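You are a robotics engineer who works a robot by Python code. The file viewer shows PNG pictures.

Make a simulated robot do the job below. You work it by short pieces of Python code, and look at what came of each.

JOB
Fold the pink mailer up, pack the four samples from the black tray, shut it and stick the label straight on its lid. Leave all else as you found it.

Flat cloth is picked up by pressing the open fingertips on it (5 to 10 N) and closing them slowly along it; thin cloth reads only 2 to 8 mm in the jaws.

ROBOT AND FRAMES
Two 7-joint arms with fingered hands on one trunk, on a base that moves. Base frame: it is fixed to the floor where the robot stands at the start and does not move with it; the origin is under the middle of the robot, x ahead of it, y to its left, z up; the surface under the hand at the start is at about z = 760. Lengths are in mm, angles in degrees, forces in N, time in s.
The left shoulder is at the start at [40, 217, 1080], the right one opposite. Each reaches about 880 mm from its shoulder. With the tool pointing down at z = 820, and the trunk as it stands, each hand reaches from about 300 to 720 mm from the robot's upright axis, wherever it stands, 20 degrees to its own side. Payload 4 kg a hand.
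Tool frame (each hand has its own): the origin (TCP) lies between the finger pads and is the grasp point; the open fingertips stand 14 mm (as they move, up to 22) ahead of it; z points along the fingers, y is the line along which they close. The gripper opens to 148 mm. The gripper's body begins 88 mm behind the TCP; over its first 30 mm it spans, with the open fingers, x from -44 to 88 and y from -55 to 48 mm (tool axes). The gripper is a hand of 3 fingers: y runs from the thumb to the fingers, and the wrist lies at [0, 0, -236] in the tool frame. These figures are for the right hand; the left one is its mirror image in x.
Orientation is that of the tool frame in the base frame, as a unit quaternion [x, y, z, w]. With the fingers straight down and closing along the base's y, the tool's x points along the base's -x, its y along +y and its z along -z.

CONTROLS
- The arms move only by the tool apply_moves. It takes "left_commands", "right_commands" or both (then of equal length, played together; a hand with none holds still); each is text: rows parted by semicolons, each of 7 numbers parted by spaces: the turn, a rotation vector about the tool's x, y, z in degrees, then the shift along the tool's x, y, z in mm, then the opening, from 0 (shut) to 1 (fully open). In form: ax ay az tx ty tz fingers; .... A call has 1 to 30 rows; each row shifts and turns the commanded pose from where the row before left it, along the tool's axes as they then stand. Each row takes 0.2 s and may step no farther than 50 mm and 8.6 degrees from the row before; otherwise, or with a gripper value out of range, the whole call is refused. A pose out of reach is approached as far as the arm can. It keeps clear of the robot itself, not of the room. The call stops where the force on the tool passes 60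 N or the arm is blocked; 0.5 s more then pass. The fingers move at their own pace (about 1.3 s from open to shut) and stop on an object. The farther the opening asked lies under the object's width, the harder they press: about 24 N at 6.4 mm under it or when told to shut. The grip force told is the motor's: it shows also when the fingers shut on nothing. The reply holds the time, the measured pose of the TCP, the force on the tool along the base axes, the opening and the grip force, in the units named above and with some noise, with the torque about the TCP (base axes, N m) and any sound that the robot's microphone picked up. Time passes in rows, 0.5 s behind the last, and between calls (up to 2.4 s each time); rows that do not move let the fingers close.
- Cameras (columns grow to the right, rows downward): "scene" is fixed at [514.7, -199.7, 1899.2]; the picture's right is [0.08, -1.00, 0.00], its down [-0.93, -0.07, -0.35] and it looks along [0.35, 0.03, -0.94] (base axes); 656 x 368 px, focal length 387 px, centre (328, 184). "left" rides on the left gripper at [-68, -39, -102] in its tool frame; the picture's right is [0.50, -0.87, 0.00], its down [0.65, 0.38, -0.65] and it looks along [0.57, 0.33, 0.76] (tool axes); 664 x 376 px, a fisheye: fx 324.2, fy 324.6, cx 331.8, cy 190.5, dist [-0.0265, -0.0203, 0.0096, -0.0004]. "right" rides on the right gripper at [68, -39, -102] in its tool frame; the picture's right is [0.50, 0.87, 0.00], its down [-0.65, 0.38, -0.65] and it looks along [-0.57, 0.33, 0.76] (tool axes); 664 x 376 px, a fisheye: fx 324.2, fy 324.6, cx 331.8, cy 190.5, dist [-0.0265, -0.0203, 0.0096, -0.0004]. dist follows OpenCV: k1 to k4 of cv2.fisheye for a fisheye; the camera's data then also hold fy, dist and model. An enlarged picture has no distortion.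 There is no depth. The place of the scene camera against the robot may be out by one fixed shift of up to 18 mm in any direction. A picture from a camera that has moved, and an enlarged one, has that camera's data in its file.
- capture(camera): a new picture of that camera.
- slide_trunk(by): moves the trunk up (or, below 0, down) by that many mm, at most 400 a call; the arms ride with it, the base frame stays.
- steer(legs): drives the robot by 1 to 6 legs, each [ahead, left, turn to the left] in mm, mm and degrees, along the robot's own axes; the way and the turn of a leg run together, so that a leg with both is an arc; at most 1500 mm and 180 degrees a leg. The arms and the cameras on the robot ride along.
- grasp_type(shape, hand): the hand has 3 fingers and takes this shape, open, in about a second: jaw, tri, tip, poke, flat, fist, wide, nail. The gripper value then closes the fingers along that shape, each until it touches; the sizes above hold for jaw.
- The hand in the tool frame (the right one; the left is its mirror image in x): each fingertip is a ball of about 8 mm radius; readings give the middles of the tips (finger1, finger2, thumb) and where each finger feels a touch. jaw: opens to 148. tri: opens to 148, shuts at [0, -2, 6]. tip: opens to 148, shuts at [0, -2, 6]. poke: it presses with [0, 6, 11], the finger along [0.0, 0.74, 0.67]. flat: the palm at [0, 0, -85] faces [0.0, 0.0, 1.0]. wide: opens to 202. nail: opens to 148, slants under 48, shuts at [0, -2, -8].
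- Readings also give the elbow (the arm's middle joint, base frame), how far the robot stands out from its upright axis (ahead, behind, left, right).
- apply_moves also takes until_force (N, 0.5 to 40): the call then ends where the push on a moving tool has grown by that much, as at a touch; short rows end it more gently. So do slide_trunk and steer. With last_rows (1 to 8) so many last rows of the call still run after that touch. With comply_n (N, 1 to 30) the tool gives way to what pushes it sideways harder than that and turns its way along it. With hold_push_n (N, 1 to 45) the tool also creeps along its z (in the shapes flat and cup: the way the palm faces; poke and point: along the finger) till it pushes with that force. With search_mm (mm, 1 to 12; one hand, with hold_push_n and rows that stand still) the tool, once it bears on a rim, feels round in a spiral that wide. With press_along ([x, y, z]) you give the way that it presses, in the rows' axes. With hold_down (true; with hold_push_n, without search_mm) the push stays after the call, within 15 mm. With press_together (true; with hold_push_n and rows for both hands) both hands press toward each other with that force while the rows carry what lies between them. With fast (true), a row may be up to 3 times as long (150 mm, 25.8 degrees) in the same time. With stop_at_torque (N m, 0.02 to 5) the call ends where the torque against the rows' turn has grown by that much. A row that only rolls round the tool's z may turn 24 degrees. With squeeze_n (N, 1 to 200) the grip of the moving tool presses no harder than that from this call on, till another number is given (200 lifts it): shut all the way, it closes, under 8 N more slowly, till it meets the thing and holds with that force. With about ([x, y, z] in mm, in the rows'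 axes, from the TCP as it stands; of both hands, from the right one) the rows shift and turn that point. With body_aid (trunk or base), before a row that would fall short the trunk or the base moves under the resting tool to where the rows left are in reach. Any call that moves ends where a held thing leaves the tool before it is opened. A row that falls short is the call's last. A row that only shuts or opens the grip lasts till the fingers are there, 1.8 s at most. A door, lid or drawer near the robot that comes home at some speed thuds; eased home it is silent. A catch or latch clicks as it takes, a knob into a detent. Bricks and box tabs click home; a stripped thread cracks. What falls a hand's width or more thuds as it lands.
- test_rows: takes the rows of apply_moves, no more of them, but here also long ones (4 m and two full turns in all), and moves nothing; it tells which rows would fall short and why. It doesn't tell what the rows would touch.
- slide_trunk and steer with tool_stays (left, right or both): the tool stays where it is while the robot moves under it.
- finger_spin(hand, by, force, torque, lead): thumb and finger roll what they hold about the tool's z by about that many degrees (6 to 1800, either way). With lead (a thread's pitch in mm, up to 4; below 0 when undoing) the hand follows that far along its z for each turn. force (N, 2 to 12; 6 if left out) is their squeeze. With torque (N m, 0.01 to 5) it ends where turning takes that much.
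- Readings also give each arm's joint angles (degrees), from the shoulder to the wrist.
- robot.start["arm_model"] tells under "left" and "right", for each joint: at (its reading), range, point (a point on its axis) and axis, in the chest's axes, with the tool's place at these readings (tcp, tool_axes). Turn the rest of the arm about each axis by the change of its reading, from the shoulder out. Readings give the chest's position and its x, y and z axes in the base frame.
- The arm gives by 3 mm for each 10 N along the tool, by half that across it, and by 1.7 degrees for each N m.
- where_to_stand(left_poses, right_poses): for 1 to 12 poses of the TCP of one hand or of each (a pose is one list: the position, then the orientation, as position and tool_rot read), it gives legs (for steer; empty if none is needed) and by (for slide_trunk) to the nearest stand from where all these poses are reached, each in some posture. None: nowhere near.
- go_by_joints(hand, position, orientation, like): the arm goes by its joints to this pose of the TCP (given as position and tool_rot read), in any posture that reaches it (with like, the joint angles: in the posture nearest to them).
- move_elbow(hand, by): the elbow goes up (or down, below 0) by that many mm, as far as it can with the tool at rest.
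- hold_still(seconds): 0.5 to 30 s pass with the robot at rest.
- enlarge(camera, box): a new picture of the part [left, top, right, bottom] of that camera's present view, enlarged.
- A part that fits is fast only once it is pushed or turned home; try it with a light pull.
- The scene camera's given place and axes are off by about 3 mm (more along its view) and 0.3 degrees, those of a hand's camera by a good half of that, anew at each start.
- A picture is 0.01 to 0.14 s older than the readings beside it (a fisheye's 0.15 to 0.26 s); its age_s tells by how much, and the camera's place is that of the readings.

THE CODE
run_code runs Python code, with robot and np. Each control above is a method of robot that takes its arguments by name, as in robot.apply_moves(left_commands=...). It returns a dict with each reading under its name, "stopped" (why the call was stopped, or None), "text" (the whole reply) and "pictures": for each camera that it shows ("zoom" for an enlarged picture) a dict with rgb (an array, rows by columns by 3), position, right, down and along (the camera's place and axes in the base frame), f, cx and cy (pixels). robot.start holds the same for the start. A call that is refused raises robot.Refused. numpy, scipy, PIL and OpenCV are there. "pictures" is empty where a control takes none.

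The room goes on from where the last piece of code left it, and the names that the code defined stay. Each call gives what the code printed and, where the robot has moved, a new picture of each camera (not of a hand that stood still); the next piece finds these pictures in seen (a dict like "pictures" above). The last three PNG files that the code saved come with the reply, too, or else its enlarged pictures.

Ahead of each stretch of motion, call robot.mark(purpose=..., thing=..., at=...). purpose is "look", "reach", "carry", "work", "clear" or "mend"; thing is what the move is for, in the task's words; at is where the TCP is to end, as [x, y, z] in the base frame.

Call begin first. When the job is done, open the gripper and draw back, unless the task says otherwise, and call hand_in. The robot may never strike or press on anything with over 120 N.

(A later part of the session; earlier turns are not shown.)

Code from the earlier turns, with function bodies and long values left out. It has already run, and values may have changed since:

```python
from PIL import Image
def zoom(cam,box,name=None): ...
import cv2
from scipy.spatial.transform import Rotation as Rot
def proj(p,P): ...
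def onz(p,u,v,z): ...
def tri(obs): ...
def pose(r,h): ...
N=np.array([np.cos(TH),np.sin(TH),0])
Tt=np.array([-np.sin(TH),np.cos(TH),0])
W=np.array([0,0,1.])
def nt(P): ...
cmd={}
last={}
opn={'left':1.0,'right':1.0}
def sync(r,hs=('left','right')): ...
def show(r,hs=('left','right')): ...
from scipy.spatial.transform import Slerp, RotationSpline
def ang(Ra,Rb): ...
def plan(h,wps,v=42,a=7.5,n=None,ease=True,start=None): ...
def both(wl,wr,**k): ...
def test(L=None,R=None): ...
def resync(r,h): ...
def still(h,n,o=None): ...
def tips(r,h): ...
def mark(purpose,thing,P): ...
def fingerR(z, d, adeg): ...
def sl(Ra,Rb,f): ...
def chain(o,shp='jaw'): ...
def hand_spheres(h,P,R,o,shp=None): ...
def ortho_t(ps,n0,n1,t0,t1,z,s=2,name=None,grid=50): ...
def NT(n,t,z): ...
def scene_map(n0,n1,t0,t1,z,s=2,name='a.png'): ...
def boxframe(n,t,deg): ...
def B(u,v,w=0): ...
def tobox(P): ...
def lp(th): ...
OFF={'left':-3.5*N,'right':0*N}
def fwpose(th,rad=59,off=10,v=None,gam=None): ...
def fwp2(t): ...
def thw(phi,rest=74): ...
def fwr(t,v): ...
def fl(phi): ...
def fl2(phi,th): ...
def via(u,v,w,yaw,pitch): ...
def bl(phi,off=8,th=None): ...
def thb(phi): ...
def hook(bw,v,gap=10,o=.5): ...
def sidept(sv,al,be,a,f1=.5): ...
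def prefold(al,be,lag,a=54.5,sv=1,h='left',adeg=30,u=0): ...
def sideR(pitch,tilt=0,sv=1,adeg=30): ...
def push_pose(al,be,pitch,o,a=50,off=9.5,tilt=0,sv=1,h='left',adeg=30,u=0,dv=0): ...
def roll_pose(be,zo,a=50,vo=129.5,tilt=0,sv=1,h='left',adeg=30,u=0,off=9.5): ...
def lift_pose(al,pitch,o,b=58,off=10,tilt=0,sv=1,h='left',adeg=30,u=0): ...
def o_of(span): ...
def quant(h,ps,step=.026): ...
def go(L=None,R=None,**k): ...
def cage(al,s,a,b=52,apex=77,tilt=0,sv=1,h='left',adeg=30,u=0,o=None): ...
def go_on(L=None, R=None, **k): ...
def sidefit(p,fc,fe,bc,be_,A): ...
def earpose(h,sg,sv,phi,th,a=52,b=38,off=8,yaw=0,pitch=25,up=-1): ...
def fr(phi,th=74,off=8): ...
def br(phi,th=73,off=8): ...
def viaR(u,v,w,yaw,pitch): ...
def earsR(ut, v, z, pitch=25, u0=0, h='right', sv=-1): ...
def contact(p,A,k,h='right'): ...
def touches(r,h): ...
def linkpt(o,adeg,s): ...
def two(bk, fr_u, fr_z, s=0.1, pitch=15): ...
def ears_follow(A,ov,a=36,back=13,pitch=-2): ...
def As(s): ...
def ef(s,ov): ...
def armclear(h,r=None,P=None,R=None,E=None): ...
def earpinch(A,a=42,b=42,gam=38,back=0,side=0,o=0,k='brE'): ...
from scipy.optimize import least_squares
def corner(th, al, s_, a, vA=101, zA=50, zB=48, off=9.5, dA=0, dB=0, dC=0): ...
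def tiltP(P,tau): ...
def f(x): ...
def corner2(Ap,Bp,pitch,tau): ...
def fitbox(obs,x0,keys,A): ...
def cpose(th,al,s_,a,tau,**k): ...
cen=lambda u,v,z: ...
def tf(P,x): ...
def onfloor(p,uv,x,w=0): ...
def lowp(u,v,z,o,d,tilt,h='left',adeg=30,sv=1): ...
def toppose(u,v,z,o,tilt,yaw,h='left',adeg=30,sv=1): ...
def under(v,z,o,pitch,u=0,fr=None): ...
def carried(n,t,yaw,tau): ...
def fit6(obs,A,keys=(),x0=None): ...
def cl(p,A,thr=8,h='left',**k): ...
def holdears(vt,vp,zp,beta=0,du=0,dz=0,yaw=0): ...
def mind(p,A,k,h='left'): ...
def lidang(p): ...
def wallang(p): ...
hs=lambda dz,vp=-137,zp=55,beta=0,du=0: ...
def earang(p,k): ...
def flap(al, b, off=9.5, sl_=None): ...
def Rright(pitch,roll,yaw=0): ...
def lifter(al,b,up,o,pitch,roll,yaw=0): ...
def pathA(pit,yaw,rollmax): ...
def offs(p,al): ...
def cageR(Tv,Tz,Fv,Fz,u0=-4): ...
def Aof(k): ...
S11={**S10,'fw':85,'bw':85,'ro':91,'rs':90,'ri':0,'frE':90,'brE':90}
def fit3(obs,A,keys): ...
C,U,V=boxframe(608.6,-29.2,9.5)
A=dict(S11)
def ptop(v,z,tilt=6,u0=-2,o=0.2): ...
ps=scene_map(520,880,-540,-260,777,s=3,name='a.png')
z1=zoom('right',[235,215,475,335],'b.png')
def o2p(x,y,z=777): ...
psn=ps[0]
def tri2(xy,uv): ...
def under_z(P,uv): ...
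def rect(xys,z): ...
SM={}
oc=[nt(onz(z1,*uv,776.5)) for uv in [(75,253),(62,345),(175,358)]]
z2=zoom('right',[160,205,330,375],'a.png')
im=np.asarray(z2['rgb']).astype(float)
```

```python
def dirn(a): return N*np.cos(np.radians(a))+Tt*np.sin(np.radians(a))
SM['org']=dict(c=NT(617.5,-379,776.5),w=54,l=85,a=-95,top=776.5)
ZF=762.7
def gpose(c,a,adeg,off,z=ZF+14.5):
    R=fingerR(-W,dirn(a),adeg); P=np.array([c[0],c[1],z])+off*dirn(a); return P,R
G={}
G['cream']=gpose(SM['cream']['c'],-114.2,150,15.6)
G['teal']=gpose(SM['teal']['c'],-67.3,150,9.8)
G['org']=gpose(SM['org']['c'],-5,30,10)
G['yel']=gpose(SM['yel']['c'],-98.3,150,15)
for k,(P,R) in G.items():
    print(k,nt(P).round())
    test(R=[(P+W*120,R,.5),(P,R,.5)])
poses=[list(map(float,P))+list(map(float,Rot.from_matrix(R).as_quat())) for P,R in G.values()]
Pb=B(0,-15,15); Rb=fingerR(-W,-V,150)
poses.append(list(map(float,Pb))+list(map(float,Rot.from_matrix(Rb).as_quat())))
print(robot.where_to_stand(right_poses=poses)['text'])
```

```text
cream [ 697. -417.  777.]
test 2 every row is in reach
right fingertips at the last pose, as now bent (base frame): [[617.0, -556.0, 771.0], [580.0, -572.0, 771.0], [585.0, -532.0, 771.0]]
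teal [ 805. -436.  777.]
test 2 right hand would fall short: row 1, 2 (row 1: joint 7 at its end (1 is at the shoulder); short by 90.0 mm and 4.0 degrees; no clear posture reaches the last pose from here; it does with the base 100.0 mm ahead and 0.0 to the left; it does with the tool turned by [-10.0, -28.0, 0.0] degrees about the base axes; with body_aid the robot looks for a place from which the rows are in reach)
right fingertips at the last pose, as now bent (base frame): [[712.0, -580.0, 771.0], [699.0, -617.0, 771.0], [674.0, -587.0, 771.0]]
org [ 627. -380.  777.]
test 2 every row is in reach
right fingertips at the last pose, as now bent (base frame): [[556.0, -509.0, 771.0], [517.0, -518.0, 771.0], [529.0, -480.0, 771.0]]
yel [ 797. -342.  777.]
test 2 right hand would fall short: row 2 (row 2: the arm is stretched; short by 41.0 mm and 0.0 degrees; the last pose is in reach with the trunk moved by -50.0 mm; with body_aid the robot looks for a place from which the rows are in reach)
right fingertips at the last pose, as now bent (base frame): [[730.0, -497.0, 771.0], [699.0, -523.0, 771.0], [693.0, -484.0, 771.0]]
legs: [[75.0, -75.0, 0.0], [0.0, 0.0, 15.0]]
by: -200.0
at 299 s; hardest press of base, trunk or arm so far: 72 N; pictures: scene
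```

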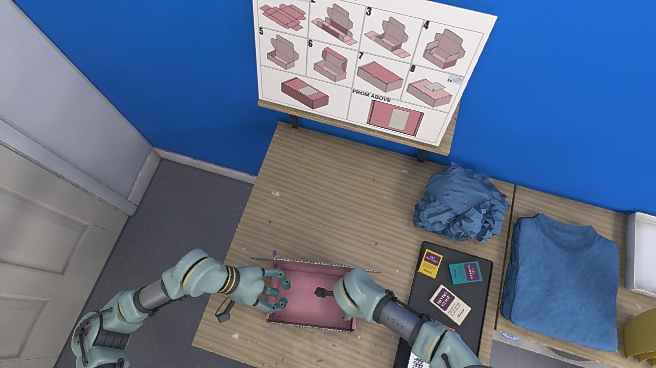

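```python
AM=robot.start['arm_model']
def fk(h,q,ch):
    m=AM[h]; Rr=np.eye(3); tt=np.zeros(3); pts=[]
    for i in range(7):
        ax=np.array(m['axis'][i]); p0=np.array(m['point'][i]); pts.append(Rr@p0+tt)
        Ri=Rot.from_rotvec(ax/np.linalg.norm(ax)*np.radians(q[i]-m['at'][i])).as_matrix()
        tt=Rr@(p0-Ri@p0)+tt; Rr=Rr@Ri
    P=Rr@np.array(m['tcp'])+tt; R=Rr@np.array(m['tool_axes']).T
    cp,cR=ch
    return cp+cR@P,cR@R,cp+cR@pts[3]
def chest(r): return np.array(r['chest position'],float),np.array(r['chest axes'],float).T
r=last['r']; ch=chest(r)
for h in ('left','right'):
    P,R,E=fk(h,r[h+'_joint angles'],ch); print(P-pose(r,h)[0],ang(R,pose(r,h)[1]),E-np.array(r[h+'_elbow']))
def ik(h,P,R,q0,ch,wreg=0.02):
    rg=np.array(AM[h]['range']); q0=np.clip(np.array(q0,float),rg[:,0]+2.1,rg[:,1]-2.1)
    def f(q):
        P_,R_,E=fk(h,q,ch); return np.concatenate([P_-P,np.degrees(Rot.from_matrix(R_@R.T).as_rotvec())*3,wreg*(q-q0)])
    s=least_squares(f,q0,bounds=(rg[:,0]+2,rg[:,1]-2)); return s.x,np.linalg.norm(s.fun[:6])
def ikpath(h,ps,q0,ch,every=1,show_=True):
    q=np.array(q0,float); out=[]
    for i,p_ in enumerate(ps):
        q,e=ik(h,p_[0],p_[1],q,ch); out.append((q,e))
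        if show_ and (i%every==0 or i==len(ps)-1): print(i,q.round(),'err %.0f'%e,'elbow',nt(fk(h,q,ch)[2]).round())
    return out
ch2=(ch[0]+N*22-Tt*50-W*100,ch[1])
def flapgrip(h,phi,a,out=36,along=108,tilt=22,adeg=None,bw=86,o=0.0):
    sv=1 if h=='left' else -1
    hinge=B(72,0)+70*(U*np.cos(np.radians(bw))+W*np.sin(np.radians(bw)))
    d2=W*np.cos(np.radians(phi))-U*np.sin(np.radians(phi)); n2=-U*np.cos(np.radians(phi))-W*np.sin(np.radians(phi))
    e=sv*V*np.cos(np.radians(a))+n2*np.sin(np.radians(a)); nin=n2*np.cos(np.radians(a))-sv*V*np.sin(np.radians(a))
    X=hinge+sv*106*V+out*e+along*d2
    z=-d2*np.cos(np.radians(tilt))-e*np.sin(np.radians(tilt))
    R=fingerR(z,nin,adeg)
    return X-R@np.array([0,0,6.])+nin*2.0+OFF[h],R,o
for h,q0 in (('left',r['left_joint angles']),('right',[90,40,-90,70,-100,90,-60])):
  for adeg in (30,150,270):
    seq=[flapgrip(h,0,a,adeg=adeg) for a in (0,30,60,95)]+[flapgrip(h,ph,93,adeg=adeg,tilt=t_) for ph,t_ in ((25,18),(52,10))]
    st=(pose(r,h)[0],pose(r,h)[1],0)
    pre=plan(h,[seq[0]],v=100,a=8,start=st)
    o_=ikpath(h,pre[::2]+seq,r[h+'_joint angles'],ch2,show_=False)
    print(h,adeg,[(q.round().astype(int).tolist(),round(e)) for q,e in (o_[-6],o_[-3],o_[-1])])
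```

```text
[-3.08  1.9   4.03] 0.2451097282779695 [3.29 3.89 2.39]
[-2.47  1.11  3.17] 0.31364913900663804 [0.4  0.13 2.3 ]
left 30 [([93, 52, -71, 91, -112, 115, -46], 0), ([94, 41, -70, 119, -153, 140, 63], 0), ([121, 4, -139, 142, -162, 117, 153], 64)]
left 150 [([87, 50, -62, 91, -120, 123, 72], 0), ([89, 40, -62, 116, -162, 150, 170], 10), ([49, 52, -31, 142, -162, 121, 170], 107)]
left 270 [([73, 42, -35, 91, -156, 155, 170], 0), ([105, 6, -145, 4, -103, 162, 170], 204), ([97, 12, -145, 4, -88, 162, 170], 325)]
right 30 [([133, 19, -145, 112, -132, 4, -170], 108), ([136, 2, -131, 98, -79, 56, -153], 0), ([137, -21, -142, 138, -162, 82, -62], 18)]
right 150 [([108, 18, -101, 68, -82, 93, -51], 0), ([115, 13, -101, 98, -116, 93, 83], 0), ([134, -17, -138, 138, -162, 87, 170], 19)]
right 270 [([105, 19, -94, 68, -90, 97, -170], 1), ([108, 13, -92, 98, -126, 104, -43], 0), ([137, -21, -142, 138, -162, 82, 58], 18)]
at 299 s; hardest press of base, trunk or arm so far: 72 N; pictures: none, as the robot has not moved
```

```python
sync(r,['left']); P0,R0=cmd['right']; opn['right']=0.2
Pg,Rg=G['cream']
wr=[(P0+W*28,R0,0.2),(NT(645,-275,885),sl(R0,Rg,.5) if False else None,0.42),(Pg+W*45,Rg,0.59)]
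wr[1]=(wr[1][0],Slerp([0,1],Rot.from_matrix([R0,Rg]))(0.5).as_matrix(),0.42)
wl=[(B(-30,270,230),None,None)]
L,Rr=both(wl,wr,v=36)
for a_,b_ in zip(L,Rr): print(nt(b_[0]).round(),cl(b_,A,10,'right'),cl(a_,A,10,'left'))
test(L,Rr)
```

```text
[ 634. -152.  872.] [] []
[ 634. -162.  880.] [] []
[ 636. -198.  883.] [] []
[ 640. -244.  885.] [] []
[ 647. -282.  885.] [] []
[ 655. -314.  880.] [] []
[ 665. -345.  868.] [] []
[ 676. -375.  852.] [] []
[ 690. -404.  832.] [] []
[ 697. -417.  822.] [] []
test 10 every row is in reach
left fingertips at the last pose, as now bent (base frame): [[557.0, 102.0, 993.0], [590.0, 99.0, 993.0], [576.0, 124.0, 974.0]]
right fingertips at the last pose, as now bent (base frame): [[617.0, -556.0, 816.0], [580.0, -571.0, 816.0], [585.0, -532.0, 816.0]]
at 299 s; hardest press of base, trunk or arm so far: 72 N; pictures: scene
```

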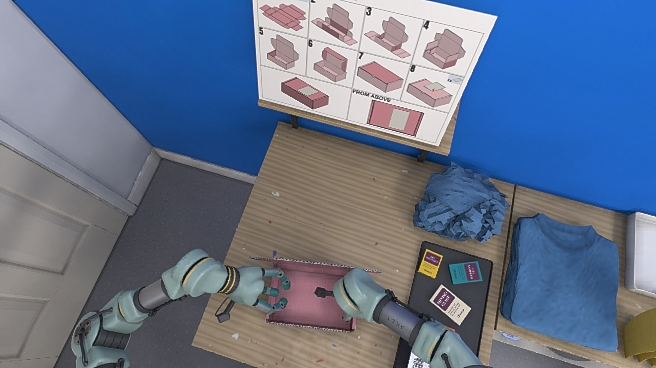

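```python
mark('reach','sample MIXING GUIDE',Pg+W*45)
r=go(L=L,R=Rr)
print(armclear('right',r))
def drawrect(p,S,name,extra=()):
    im=np.ascontiguousarray(np.asarray(p['rgb']).astype('uint8')).copy()
    for s in S:
        e=dirn(s['a']); f=np.cross(W,e); c=s['c']
        cs=[c+e*s['l']/2*i+f*s['w']/2*j for i,j in ((1,1),(1,-1),(-1,-1),(-1,1))]
        pts=np.concatenate([np.linspace(x,y,8) for x,y in zip(cs,cs[1:]+cs[:1])])
        cv2.polylines(im,[np.round(proj(p,pts)*16).astype('int32')],True,(0,255,0),1,cv2.LINE_AA,4)
    for X in extra: cv2.drawMarker(im,tuple(np.round(proj(p,X)).astype(int).tolist()),(255,0,0),cv2.MARKER_CROSS,9,1)
    Image.fromarray(im).save(name)
pz=zoom('right',[150,0,520,300]); drawrect(pz,SM.values(),'a.png',[np.array([t[0],t[1],ZF]) for t in tips(r,'right')])
```

```text
t 301.6 stopped: None
  left P [574.3 109.3 991.1] nt [539.03 226.32 991.1 ] F(n,t,w) [ 0.01 -0.51  0.1 ] tq [0.   0.   0.02] w 22.6 g 0.1 q [ 50.  72. -32. 108. -98. 104.  98.]
     err [-1.11 -3.66  0.1 ] [ 0.1  -0.11  0.04]
  right P [ 593.4 -554.3  821.5] nt [ 695.68 -418.81  821.5 ] F(n,t,w) [ 0.27  0.67 -0.3 ] tq [ 0.03 -0.    0.  ] w 85.4 g 0.0 q [  97.   40. -120.   73.  -99.   79. -119.]
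     err [-1.68 -1.53 -0.7 ] [-0.11 -0.02 -0.48]
  >> left joints allow a turn about the tool's z of: [270.0, -100.0]
  >> right joints allow a turn about the tool's z of: [300.0, -50.0]
  >> hardest press of base, trunk or arm so far: 72 N
  >> stops so far: 2, the hardest at 61 N
[193. 247.]
at 302 s; hardest press of base, trunk or arm so far: 72 N; pictures: scene, right, left, a.png
```

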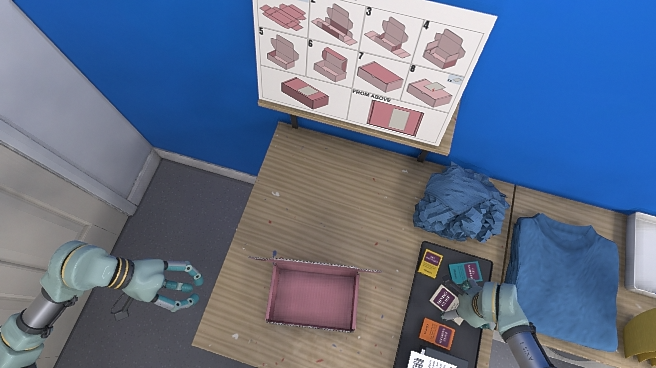

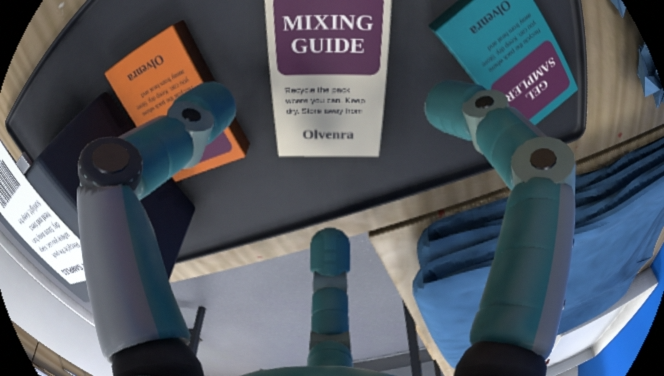

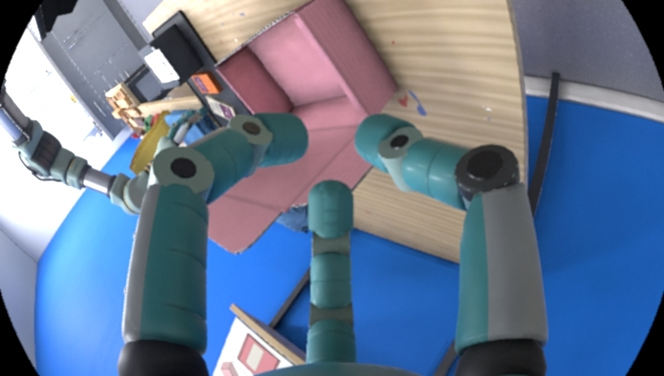

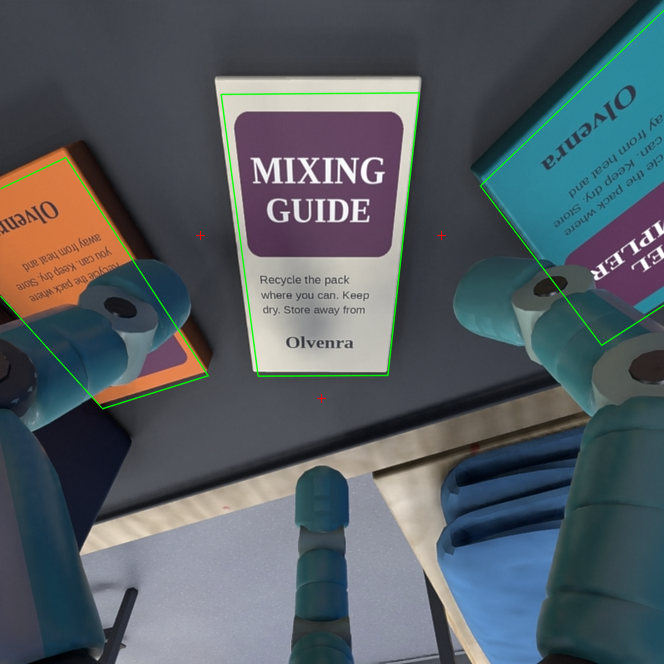

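```python
def fitrect(p,S,obs):
    def f(x):
        e=dirn(x[3]); g=np.cross(W,e); c=NT(*x[:3])
        return np.concatenate([proj(p,c+e*S['l']/2*i+g*S['w']/2*j)-np.array(uv) for (i,j),uv in obs])
    s=least_squares(f,[*nt(S['c']),S['a']]); print(s.x.round(1),'was',nt(S['c']).round(1),round(S['a'],1),s.fun.round(1)); return s.x
x=fitrect(pz,SM['cream'],[((-1,-1),(216,78)),((-1,1),(421,78)),((1,1),(389,372)),((1,-1),(254,372))])
psb=scene_map(500,760,-220,160,832,s=2.5,name='a.png')
pso=scene_map(440,700,-480,-270,777,s=3,name='b.png')
ortho_t(pso,440,620,-480,-270,842,4,'c.png');
```

```text
[ 704.5 -399.3  772.7 -114.4] was [ 703.4 -402.7  770. ] -114.2 [-0.   0.3  0.4 -0.5 -1.4 -0.1  0.8  0.4]
at 302 s; hardest press of base, trunk or arm so far: 72 N; pictures: a.png, b.png, c.png
```

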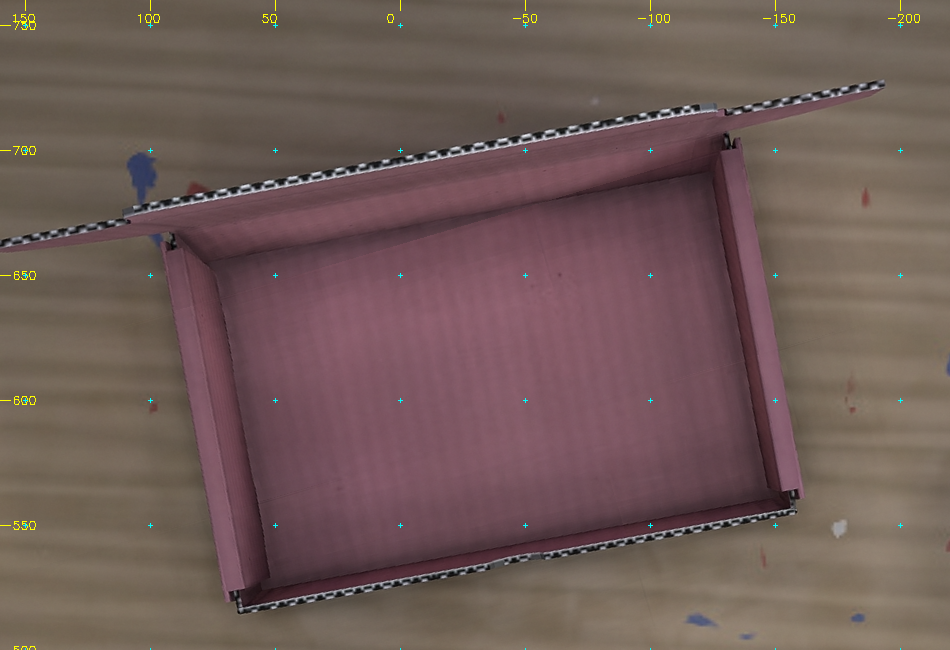

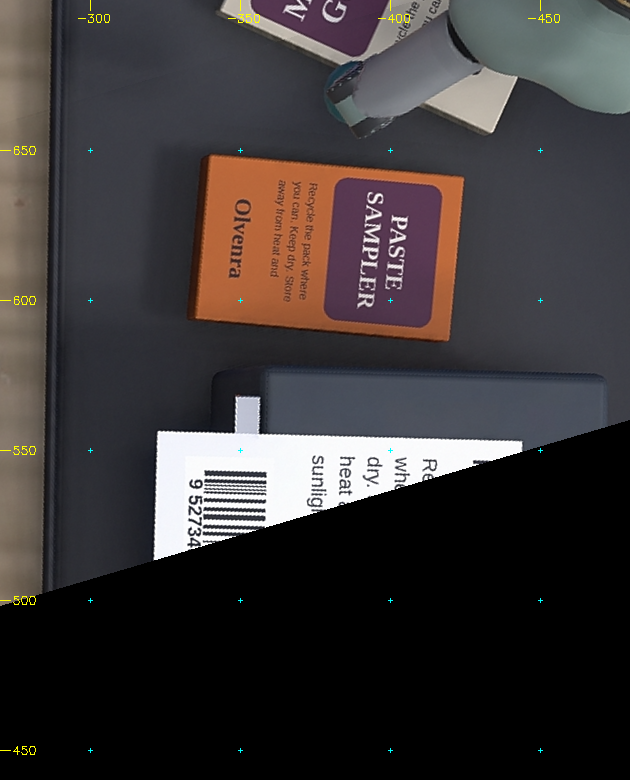

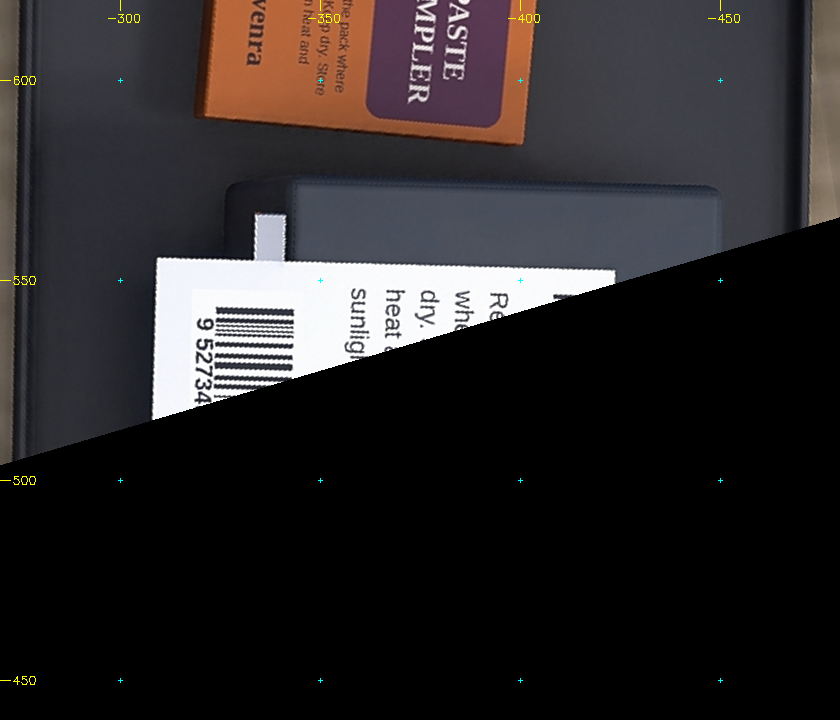

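```python
C,U,V=boxframe(612.1,-32.5,10.0)
SM['cream'].update(c=NT(704.5,-399.3,772.7),a=-114.4); SM['org'].update(c=NT(617.4,-379.9,778),a=-94.9,w=54.5,l=85)
def pick(key,a,adeg,off,o_open,z0=788,sq=10):
    err=pose(last['r'],'right')[0]-cmd['right'][0]; err[2]=0
    P,R=gpose(SM[key]['c'],a,adeg,off,z0); P=P-err
    mark('reach','sample '+NAME[key],P-W*(z0-779))
    r=go(R=plan('right',[(P,R,o_open)],v=16),quiet=True)
    r=go(R=plan('right',[(P-W*16,R,o_open)],v=2.5,ease=False),until_force=2.5)
    return r
NAME=dict(cream='MIXING GUIDE',teal='GEL SAMPLER',org='PASTE SAMPLER',yel='DRY SWATCHES')
r=pick('cream',-114.4,150,15.6,0.59)
print([nt(t).round(1) for t in tips(r,'right')])
```

```text
t 304.5 stopped: stopped in row 6 (right hand): the force on the tool changed by as much as was asked; the commanded pose now lies on the row's line, as far along as the tool got
  right P [ 597.4 -549.6  779.7] nt [ 698.61 -413.38  779.7 ] F(n,t,w) [0.7  0.56 1.9 ] tq [-0.01 -0.05  0.  ] w 85.5 g 0.1 q [  92.   38. -119.   70. -100.   75. -118.]
     err [-1.11 -1.52  7.7 ] [-0.34 -0.07 -0.17]
  >> right_touch: [[46.1, 23.9, 15.6], [-48.4, 22.0, 14.6], -]
  >> right joints allow a turn about the tool's z of: [310.0, -50.0]
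  >> hardest press of base, trunk or arm so far: 72 N
  >> stops so far: 2, the hardest at 61 N
  >> stopped in row 6 (right hand): the force on the tool changed by as much as was asked; the commanded pose now lies on the row's line, as far along as the tool got
[array([ 749.4, -408.6,  773.7]), array([ 677.8, -459.7,  773.9]), array([ 669.1, -371.8,  773.6])]
at 305 s; hardest press of base, trunk or arm so far: 72 N; pictures: scene, right
```

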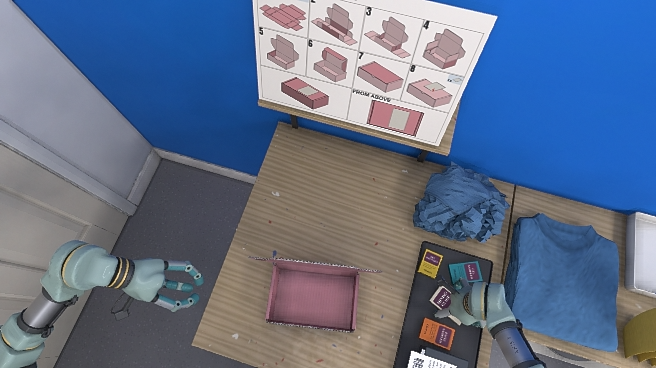

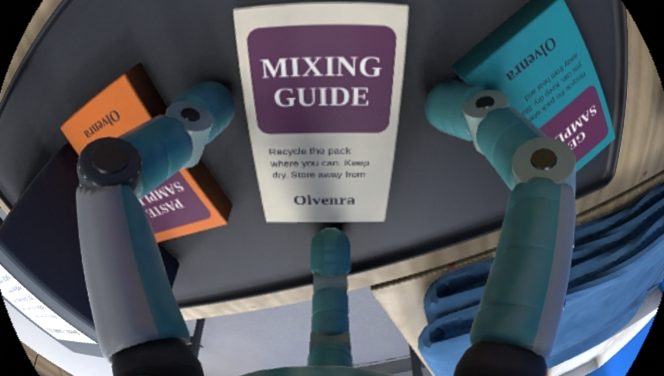

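```python
resync(r,'right'); P0,R0=cmd['right']
mark('reach','sample MIXING GUIDE',P0)
r=go(R=still('right',1,0.0),squeeze_n=10)
print(r['right_fingertips'],r.get('right_touch'))
if 40<r['right_width']<80:
    mark('carry','sample MIXING GUIDE',P0+W*45)
    r=go(R=[(P0+W*z,R0,0.) for z in (5,14,28,45)])
    print(r['right_fingertips'],r.get('right_touch'))
```

```text
t 305.9 stopped: None
  right P [ 597.5 -549.6  779.5] nt [ 698.71 -413.36  779.5 ] F(n,t,w) [-0.3   0.45 -0.6 ] tq [ 0.   -0.06 -0.03] w 64.2 g 10.4 q [  92.   38. -119.   70. -100.   75. -118.]
     err [0.22 0.06 0.37] [0. 0. 0.]
  >> left_mean force: [-0.1, 0.07, 0.07]
  >> right_mean force: [0.25, -0.29, 1.03]
  >> right_touch: [[33.3, 15.4, 6.0], [-30.2, 18.3, 5.7], [3.2, -33.6, 6.7]]
  >> right joints allow a turn about the tool's z of: [310.0, -50.0]
  >> hardest press of base, trunk or arm so far: 72 N
  >> stops so far: 2, the hardest at 61 N
[[35.4, 21.1, 6.4], [-35.2, 19.7, 5.6], [0.2, -39.6, 5.2]] [[33.3, 15.4, 6.0], [-30.2, 18.3, 5.7], [3.2, -33.6, 6.7]]
t 307.3 stopped: None
  right P [ 597.8 -548.2  825.3] nt [ 698.71 -411.93  825.3 ] F(n,t,w) [ 0.45  0.3  -1.  ] tq [ 0.    0.   -0.02] w 63.8 g 10.0 q [  97.   39. -120.   73. -100.   80. -119.]
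     err [0.52 1.46 1.17] [ 0.09  0.14 -0.  ]
  >> right_touch: [[32.3, 16.4, 5.5], [-30.9, 17.0, 4.8], [2.1, -34.1, 5.9]]
  >> right joints allow a turn about the tool's z of: [300.0, -50.0]
  >> hardest press of base, trunk or arm so far: 72 N
  >> stops so far: 2, the hardest at 61 N
[[35.9, 21.6, 4.9], [-34.2, 20.1, 4.8], [0.2, -37.9, 5.5]] [[32.3, 16.4, 5.5], [-30.9, 17.0, 4.8], [2.1, -34.1, 5.9]]
at 307 s; hardest press of base, trunk or arm so far: 72 N; pictures: scene, right
```

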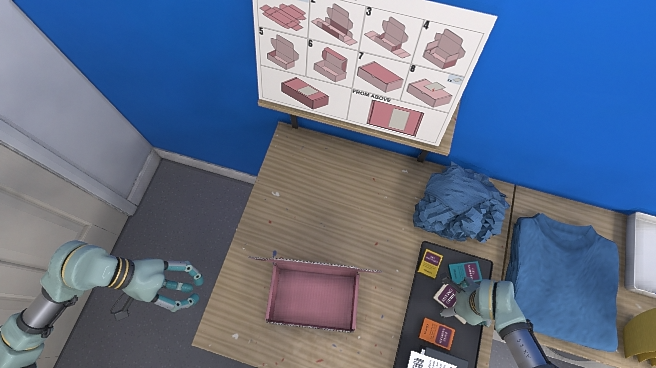

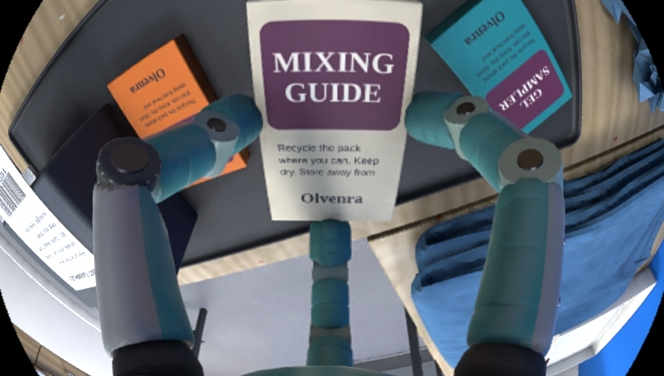

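```python
def slr(R0,R1,f): return Slerp([0,1],Rot.from_matrix([R0,R1]))(f).as_matrix()
A=dict(S11); A.update(ri=90,ro=90,rs=90,fw=85.5,bw=85.5,lid=4)
P0,R0=cmd['right']; Rb=fingerR(-W,-V,150)
Pp=B(-1,-14,0); Pp[2]=786
w=[(NT(655,-345,872),slr(R0,Rb,.4),0.),(NT(618,-230,884),slr(R0,Rb,.85),0.),(Pp+W*96-V*35,Rb,0.),(Pp+W*72,Rb,0.),(Pp,Rb,0.)]
ps=plan('right',w,v=34)
for q in ps: print(tobox(q[0]).round(),cl((q[0],q[1],.44),A,12,'right'))
test(R=ps)
```

```text
[  12. -377.   75.] []
[  -0. -353.   94.] []
[  -9. -326.  108.] []
[ -16. -298.  114.] []
[ -21. -267.  119.] []
[ -26. -234.  122.] []
[ -28. -202.  123.] []
[ -27. -170.  123.] []
[ -20. -138.  123.] []
[ -11. -105.  122.] []
[ -4. -74. 122.] []
[ -1. -45. 120.] []
[ -1. -15. 102.] []
[ -1. -14.  76.] []
[ -1. -14.  43.] []
[ -1. -14.  25.] ['floor:tip30 10']
test 16 every row is in reach
right fingertips at the last pose, as now bent (base frame): [[629.0, -153.0, 782.0], [591.0, -212.0, 782.0], [560.0, -152.0, 782.0]]
at 307 s; hardest press of base, trunk or arm so far: 72 N; pictures: scene
```

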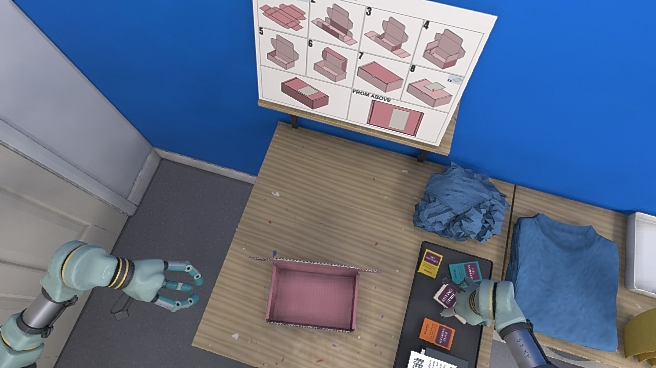

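```python
mark('carry','sample MIXING GUIDE',Pp-W*9)
r=go(R=ps,quiet=True)
if not r['stopped']:
    r=go(R=plan('right',[(Pp-W*14,Rb,0.)],v=2.5,ease=False),until_force=2)
else: show(r)
print([tobox(t).round(1) for t in tips(r,'right')])
```

```text
t 313.1 stopped: stopped in row 6 (right hand): the force on the tool changed by as much as was asked; the commanded pose now lies on the row's line, as far along as the tool got
  right P [ 593.1 -172.9  778.4] nt [616.09 -45.81 778.4 ] F(n,t,w) [ 0.17 -0.78  0.2 ] tq [-0.07 -0.04  0.02] w 63.2 g 9.9 q [  90.    2. -115.   79. -106.   77. -106.]
     err [2.62 0.11 6.4 ] [ 0.14  0.21 -0.1 ]
  >> right_touch: [[33.4, 16.3, 5.9], [-30.3, 17.9, 7.4], [2.4, -33.7, 5.5]]
  >> right joints allow a turn about the tool's z of: [300.0, -60.0]
  >> hardest press of base, trunk or arm so far: 72 N
  >> stops so far: 2, the hardest at 61 N
  >> stopped in row 6 (right hand): the force on the tool changed by as much as was asked; the commanded pose now lies on the row's line, as far along as the tool got
[array([36.6,  6.9, 11.4]), array([  1.5, -53.4,  12. ]), array([-31.1,   5.4,  12.1])]
at 313 s; hardest press of base, trunk or arm so far: 72 N; pictures: scene, right
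```

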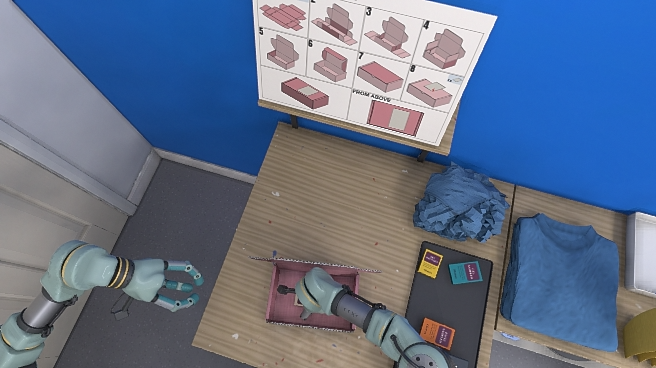

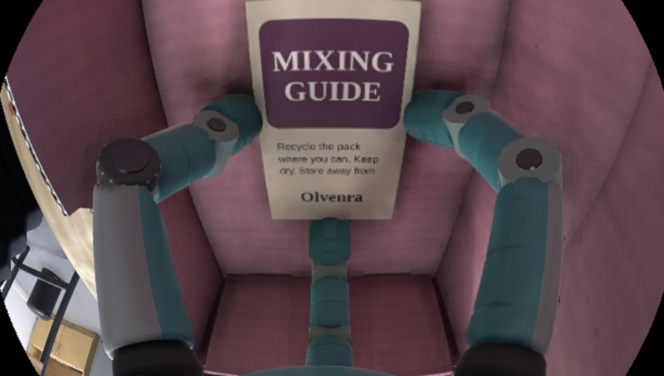

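```python
def dclear(h,q):
    c,rad,lab=hand_spheres(h,q[0],q[1],q[2]); x=np.stack([c@N,c@Tt,c[:,2]],1); out=[]
    for lo,hi in (((450,-452,760),(575,-343,842)),((468,-345,834),(567,-309,846))):
        d=np.linalg.norm(np.maximum(np.maximum(np.array(lo)-x,x-np.array(hi)),0),axis=1)-rad; out.append(round(d.min()))
    return out
resync(r,'right'); P0,R0=cmd['right']
Pg,Rg=gpose(SM['org']['c'],-4.9,30,16,815)
w=[(P0+W*30-U*1,R0,.53),(P0+W*88-V*5,R0,.53),(NT(612,-150,884),R0,.55),(NT(625,-280,884),slr(R0,Rg,.6),.7),(Pg+W*45+Tt*12,Rg,.79),(Pg,Rg,.79)]
ps=[(P0,R0,.53)]+plan('right',w,v=36,start=(P0,R0,.53))
for q in ps: print(nt(q[0]).round(),cl(q,A,10,'right'),dclear('right',q))
print(dclear('right',(Pg-W*35,Rg,.79)))
test(R=ps)
```

```text
[616. -46. 778.] ['floor:tip150 2', 'table:tip150 4'] [232, 201]
[615. -46. 798.] [] [232, 201]
[616. -47. 837.] [] [234, 203]
[617. -51. 867.] [] [237, 206]
[615. -75. 876.] [] [216, 185]
[ 612. -117.  882.] [] [177, 147]
[ 612. -157.  884.] [] [141, 113]
[ 615. -192.  884.] [] [106, 80]
[ 619. -227.  884.] [] [73, 55]
[ 623. -262.  884.] [] [47, 45]
[ 627. -299.  883.] [] [38, 43]
[ 631. -338.  875.] [] [30, 37]
[ 633. -367.  862.] [] [17, 30]
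[ 634. -379.  834.] [] [11, 29]
[ 633. -381.  815.] [] [10, 28]
[10, 29]
test 15 every row is in reach
right fingertips at the last pose, as now bent (base frame): [[578.0, -515.0, 809.0], [510.0, -531.0, 809.0], [530.0, -467.0, 809.0]]
at 313 s; hardest press of base, trunk or arm so far: 72 N; pictures: scene
```

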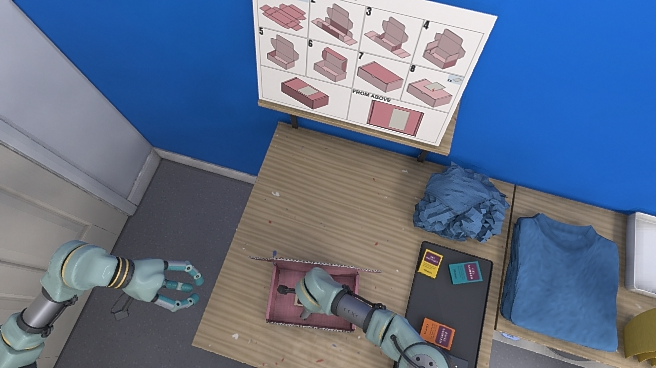

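```python
mark('clear','sample MIXING GUIDE',ps[3][0])
r=go(R=ps[:1],quiet=True)
mark('reach','sample PASTE SAMPLER',Pg)
r=go(R=ps[1:])
print(armclear('right',r))
pz=zoom('right',[130,0,540,320]); drawrect(pz,[SM['org']],'a.png',[np.array([t[0],t[1],765]) for t in tips(r,'right')])
print([nt(t).round(1) for t in tips(r,'right')])
```

```text
t 318.2 stopped: None
  right P [ 539.4 -504.1  814.7] nt [ 632.42 -380.94  814.7 ] F(n,t,w) [-0.61 -0.03  0.4 ] tq [ 0.   -0.02 -0.04] w 112.7 g 0.0 q [  98.   45. -120.   94. -108.   77.  -91.]
     err [-0.83  0.51 -0.3 ] [-0.21 -0.14 -0.  ]
  >> right joints allow a turn about the tool's z of: [290.0, -80.0]
  >> hardest press of base, trunk or arm so far: 72 N
  >> stops so far: 2, the hardest at 61 N
[162. 241.]
[array([ 696.2, -386.7,  809.3]), array([ 595.5, -433.8,  808.5]), array([ 604.9, -322.2,  808.7])]
at 318 s; hardest press of base, trunk or arm so far: 72 N; pictures: scene, right, a.png
```

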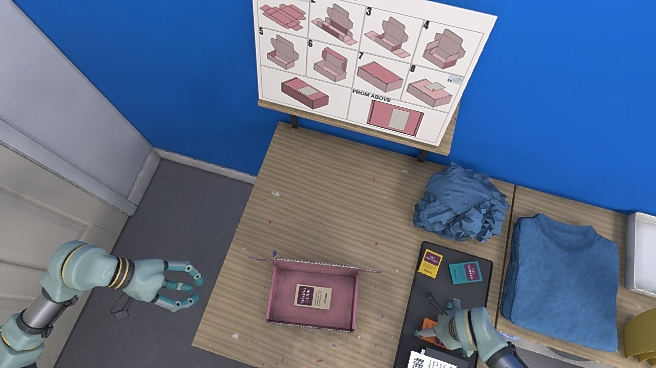

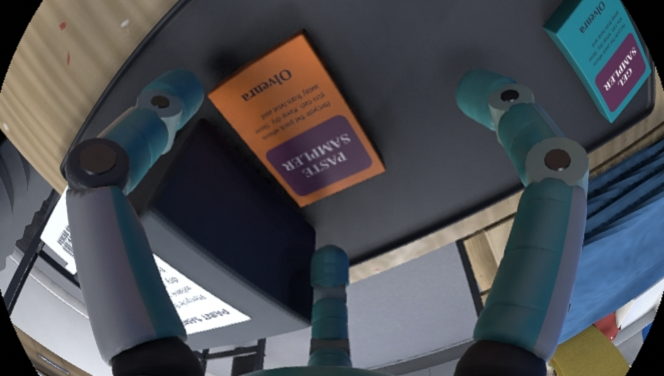

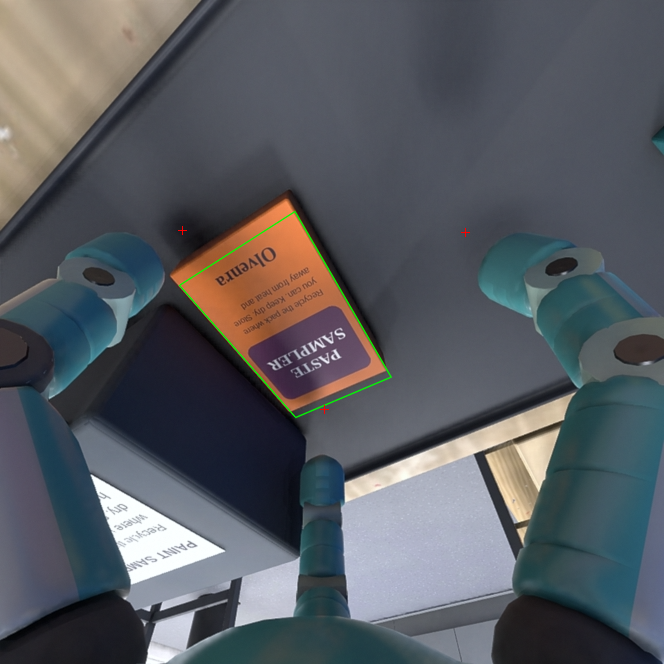

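```python
x=fitrect(pz,SM['org'],[((-1,1),(289,196)),((-1,-1),(170,273)),((1,1),(386,369)),((1,-1),(292,409))])
pOrg=zoom('right',[20,130,330,376],'b.png')
```

```text
[ 618.3 -374.9  777.4  -95.1] was [ 617.4 -379.9  778. ] -94.9 [-0.8  0.1  1.1 -0.3  1.1 -0.5 -1.5  0.9]
at 318 s; hardest press of base, trunk or arm so far: 72 N; pictures: b.png
```

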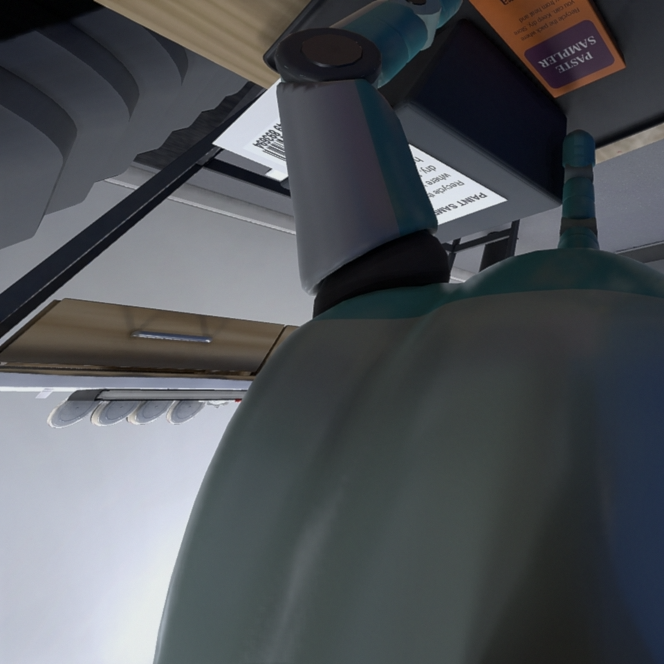

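```python
SM['org'].update(c=NT(618.3,-374.9,777.4),a=-95.1)
def down_close(key,a,adeg,off,o_open,z=780.8,sq=10):
    err=pose(last['r'],'right')[0]-cmd['right'][0]
    P,R=gpose(SM[key]['c'],a,adeg,off,z); P=P-err
    mark('reach','sample '+NAME[key],P+err)
    r=go(R=plan('right',[(P+W*16,R,o_open),(P,R,o_open)],v=10),quiet=True); show(r,['right'])
    if r['stopped'] or np.linalg.norm(r['right_ft_force'])>4: return r
    r=go(R=still('right',1,0.0),squeeze_n=sq)
    print(r['right_fingertips'],r.get('right_touch')); return r
r=down_close('org',-5.1,30,16,0.79)
```

```text
t 319.5 stopped: None
  right P [ 541.5 -500.2  780.8] nt [ 633.66 -376.69  780.8 ] F(n,t,w) [ 0.33  0.38 -0.5 ] tq [ 0.01  0.01 -0.04] w 112.7 g 0.0 q [  94.   44. -120.   91. -109.   74.  -89.]
     err [-1.47  0.28 -0.3 ] [-0.13  0.1  -0.16]
  >> right joints allow a turn about the tool's z of: [290.0, -80.0]
  >> hardest press of base, trunk or arm so far: 72 N
  >> stops so far: 2, the hardest at 61 N
t 320.9 stopped: None
  right P [ 542.  -500.1  781.1] nt [ 634.13 -376.48  781.1 ] F(n,t,w) [0.13 0.84 0.1 ] tq [-0.02  0.01  0.  ] w 92.4 g 0.1 q [  94.   44. -120.   91. -109.   74.  -89.]
     err [-0.97  0.38  0.  ] [-0.23 -0.03 -0.16]
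  >> left_mean force: [-0.01, 0.12, 0.04]
  >> right_mean force: [-0.07, -0.02, 0.24]
  >> right joints allow a turn about the tool's z of: [290.0, -80.0]
  >> hardest press of base, trunk or arm so far: 72 N
  >> stops so far: 2, the hardest at 61 N
[[41.5, 22.6, 5.9], [-49.7, 28.9, 6.5], [0.5, -59.1, 6.0]] None
at 321 s; hardest press of base, trunk or arm so far: 72 N; pictures: scene, right
```

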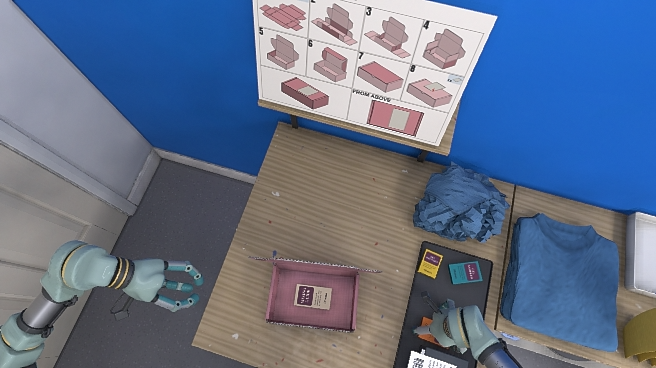

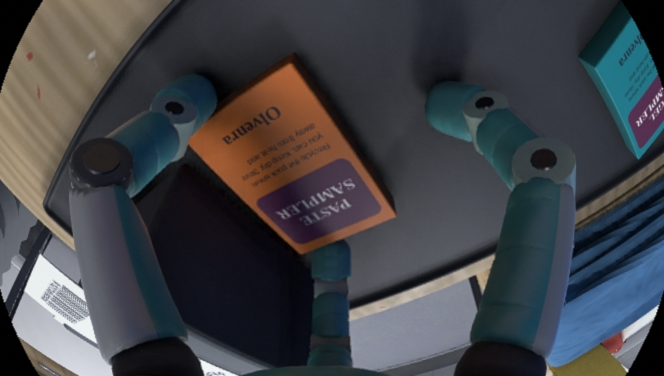

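```python
r=go(R=still('right',5,0.0),squeeze_n=10)
print(r['right_fingertips'],r.get('right_touch'))
```

```text
t 322.5 stopped: None
  right P [ 541.9 -500.1  781. ] nt [ 634.03 -376.5   781.  ] F(n,t,w) [ 0.06  0.22 -0.4 ] tq [-0.01 -0.01  0.03] w 81.5 g 0.1 q [  94.   44. -120.   91. -109.   74.  -89.]
     err [-1.07  0.38 -0.1 ] [-0.23 -0.03 -0.16]
  >> left_mean force: [0.04, -0.06, 0.07]
  >> right_mean force: [0.1, 0.03, 0.0]
  >> right joints allow a turn about the tool's z of: [290.0, -80.0]
  >> hardest press of base, trunk or arm so far: 72 N
  >> stops so far: 2, the hardest at 61 N
[[21.6, 13.1, 5.9], [-49.7, 28.9, 6.5], [0.5, -59.1, 6.0]] None
at 323 s; hardest press of base, trunk or arm so far: 72 N; pictures: scene, right
```

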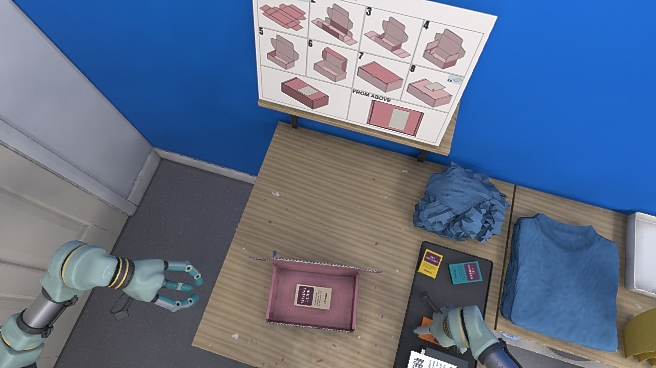

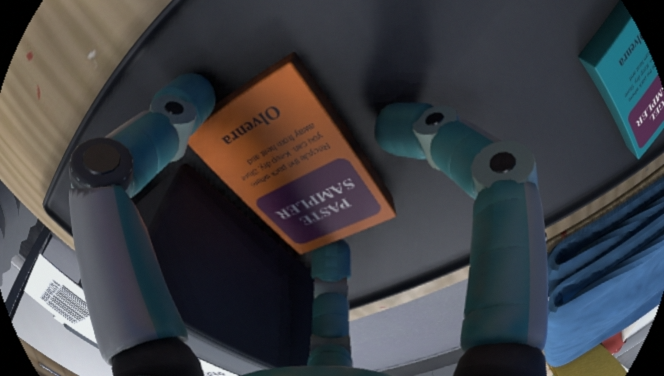

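```python
r=go(R=still('right',4,0.0),squeeze_n=10)
print(r['right_fingertips'],r.get('right_touch'))
if r['right_grip_force']>6:
    P0,R0=cmd['right']; mark('carry','sample PASTE SAMPLER',P0+W*45)
    r=go(R=[(P0+W*z+N*z*.15,R0,0.) for z in (5,14,28,45)])
    print(r['right_fingertips'],r.get('right_touch'))
```

```text
t 323.9 stopped: None
  right P [ 541.9 -500.1  781.1] nt [ 634.03 -376.5   781.1 ] F(n,t,w) [ 0.38 -0.84 -0.1 ] tq [-0.02  0.03 -0.04] w 70.7 g 9.1 q [  94.   44. -120.   91. -109.   74.  -89.]
     err [-1.07  0.38  0.  ] [-0.23 -0.03 -0.16]
  >> left_mean force: [-0.09, 0.01, 0.03]
  >> right_mean force: [0.22, -0.04, 0.08]
  >> right_touch: [[-1.1, -1.1, 6.5], [-44.6, 21.9, 6.5], [-2.8, -51.5, 5.1]]
  >> right joints allow a turn about the tool's z of: [290.0, -80.0]
  >> hardest press of base, trunk or arm so far: 72 N
  >> stops so far: 2, the hardest at 61 N
[[4.6, 3.3, 5.9], [-48.4, 27.8, 5.9], [0.5, -59.1, 6.0]] [[-1.1, -1.1, 6.5], [-44.6, 21.9, 6.5], [-2.8, -51.5, 5.1]]
t 325.2 stopped: None
  right P [ 548.5 -500.6  823.3] nt [ 640.59 -375.62  823.3 ] F(n,t,w) [ 0.22 -0.57  0.1 ] tq [-0.03 -0.03  0.01] w 68.9 g 10.0 q [  99.   44. -119.   92. -107.   79.  -92.]
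     err [-1.07  1.28 -2.8 ] [-0.23 -0.03 -0.16]
  >> right_touch: [[-0.3, -0.4, 4.4], [-43.8, 25.1, 6.1], [-3.6, -51.1, 5.9]]
  >> right joints allow a turn about the tool's z of: [290.0, -80.0]
  >> hardest press of base, trunk or arm so far: 72 N
  >> stops so far: 2, the hardest at 61 N
[[3.9, 2.6, 4.6], [-46.0, 29.3, 5.9], [0.1, -54.8, 6.1]] [[-0.3, -0.4, 4.4], [-43.8, 25.1, 6.1], [-3.6, -51.1, 5.9]]
at 325 s; hardest press of base, trunk or arm so far: 72 N; pictures: scene, right
```

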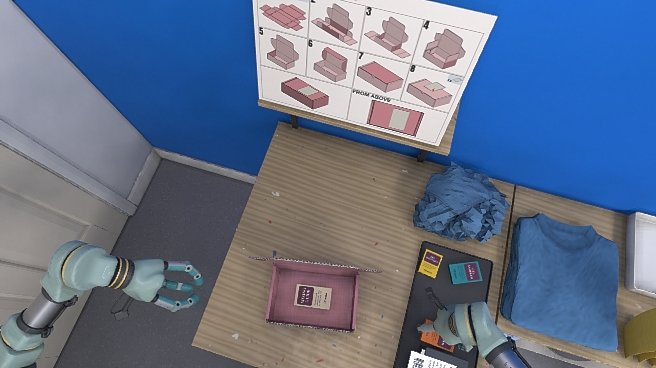

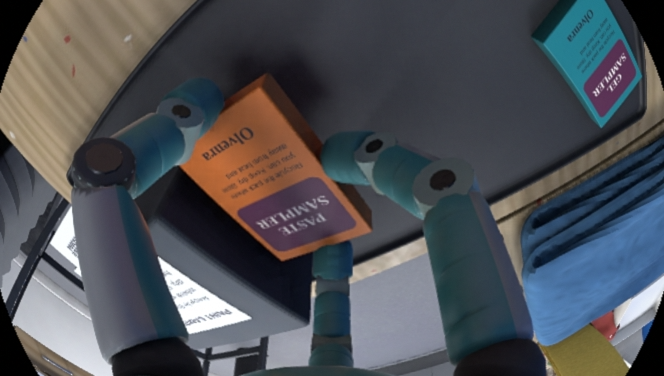

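```python
P0,R0=cmd['right']
for sk in (0,8):
    dS=V*np.cos(np.radians(sk))+U*np.sin(np.radians(sk))
    Rb=fingerR(-W,dS,30); Pp=B(2,2,0)+dS*28; Pp[2]=794
    w=[(NT(640,-345,872),slr(R0,Rb,.12),0.),(NT(618,-230,886),slr(R0,Rb,.55),0.),(Pp+W*92-V*45,slr(R0,Rb,.97),0.),(Pp+W*68,Rb,0.),(Pp,Rb,0.)]
    ps=plan('right',w,v=36,a=8)
    test(R=ps+[(Pp-W*8,Rb,0.)])
    print([(cl((q[0],q[1],.66),A,10,'right'),min(dclear('right',(q[0],q[1],.66)))) for q in ps if cl((q[0],q[1],.66),A,10,'right') or min(dclear('right',(q[0],q[1],.66)))<25])
    print(cl((Pp-W*8,Rb,.74),A,12,'right'))
```

```text
test 19 every row is in reach
right fingertips at the last pose, as now bent (base frame): [[595.0, -124.0, 782.0], [641.0, -156.0, 780.0], [545.0, -154.0, 780.0]]
[(['ls:f30.2 8', 'li:f30.2 8'], 256), (['lid:f150.1 10', 'ls:f30.2 7', 'li:f30.2 7'], 256)]
['floor:tip30 10', 'fw:f270.2 11', 'flE:f30.2 11', 'bw:f150.2 7', 'blE:f30.2 9', 'lid:f150.1 9', 'lo:f30.2 11', 'ls:f30.1 5', 'li:f30.2 4']
test 18 every row is in reach
right fingertips at the last pose, as now bent (base frame): [[599.0, -124.0, 782.0], [640.0, -162.0, 780.0], [546.0, -148.0, 780.0]]
[(['ls:f30.2 9', 'li:f30.2 9'], 263), (['ls:f30.2 8', 'li:f30.2 8'], 263)]
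['floor:tip30 10', 'fw:f270.2 11', 'bw:f150.2 8', 'blE:f30.2 9', 'lid:f150.1 10', 'ls:f30.1 6', 'li:f30.2 5']
at 325 s; hardest press of base, trunk or arm so far: 72 N; pictures: scene
```

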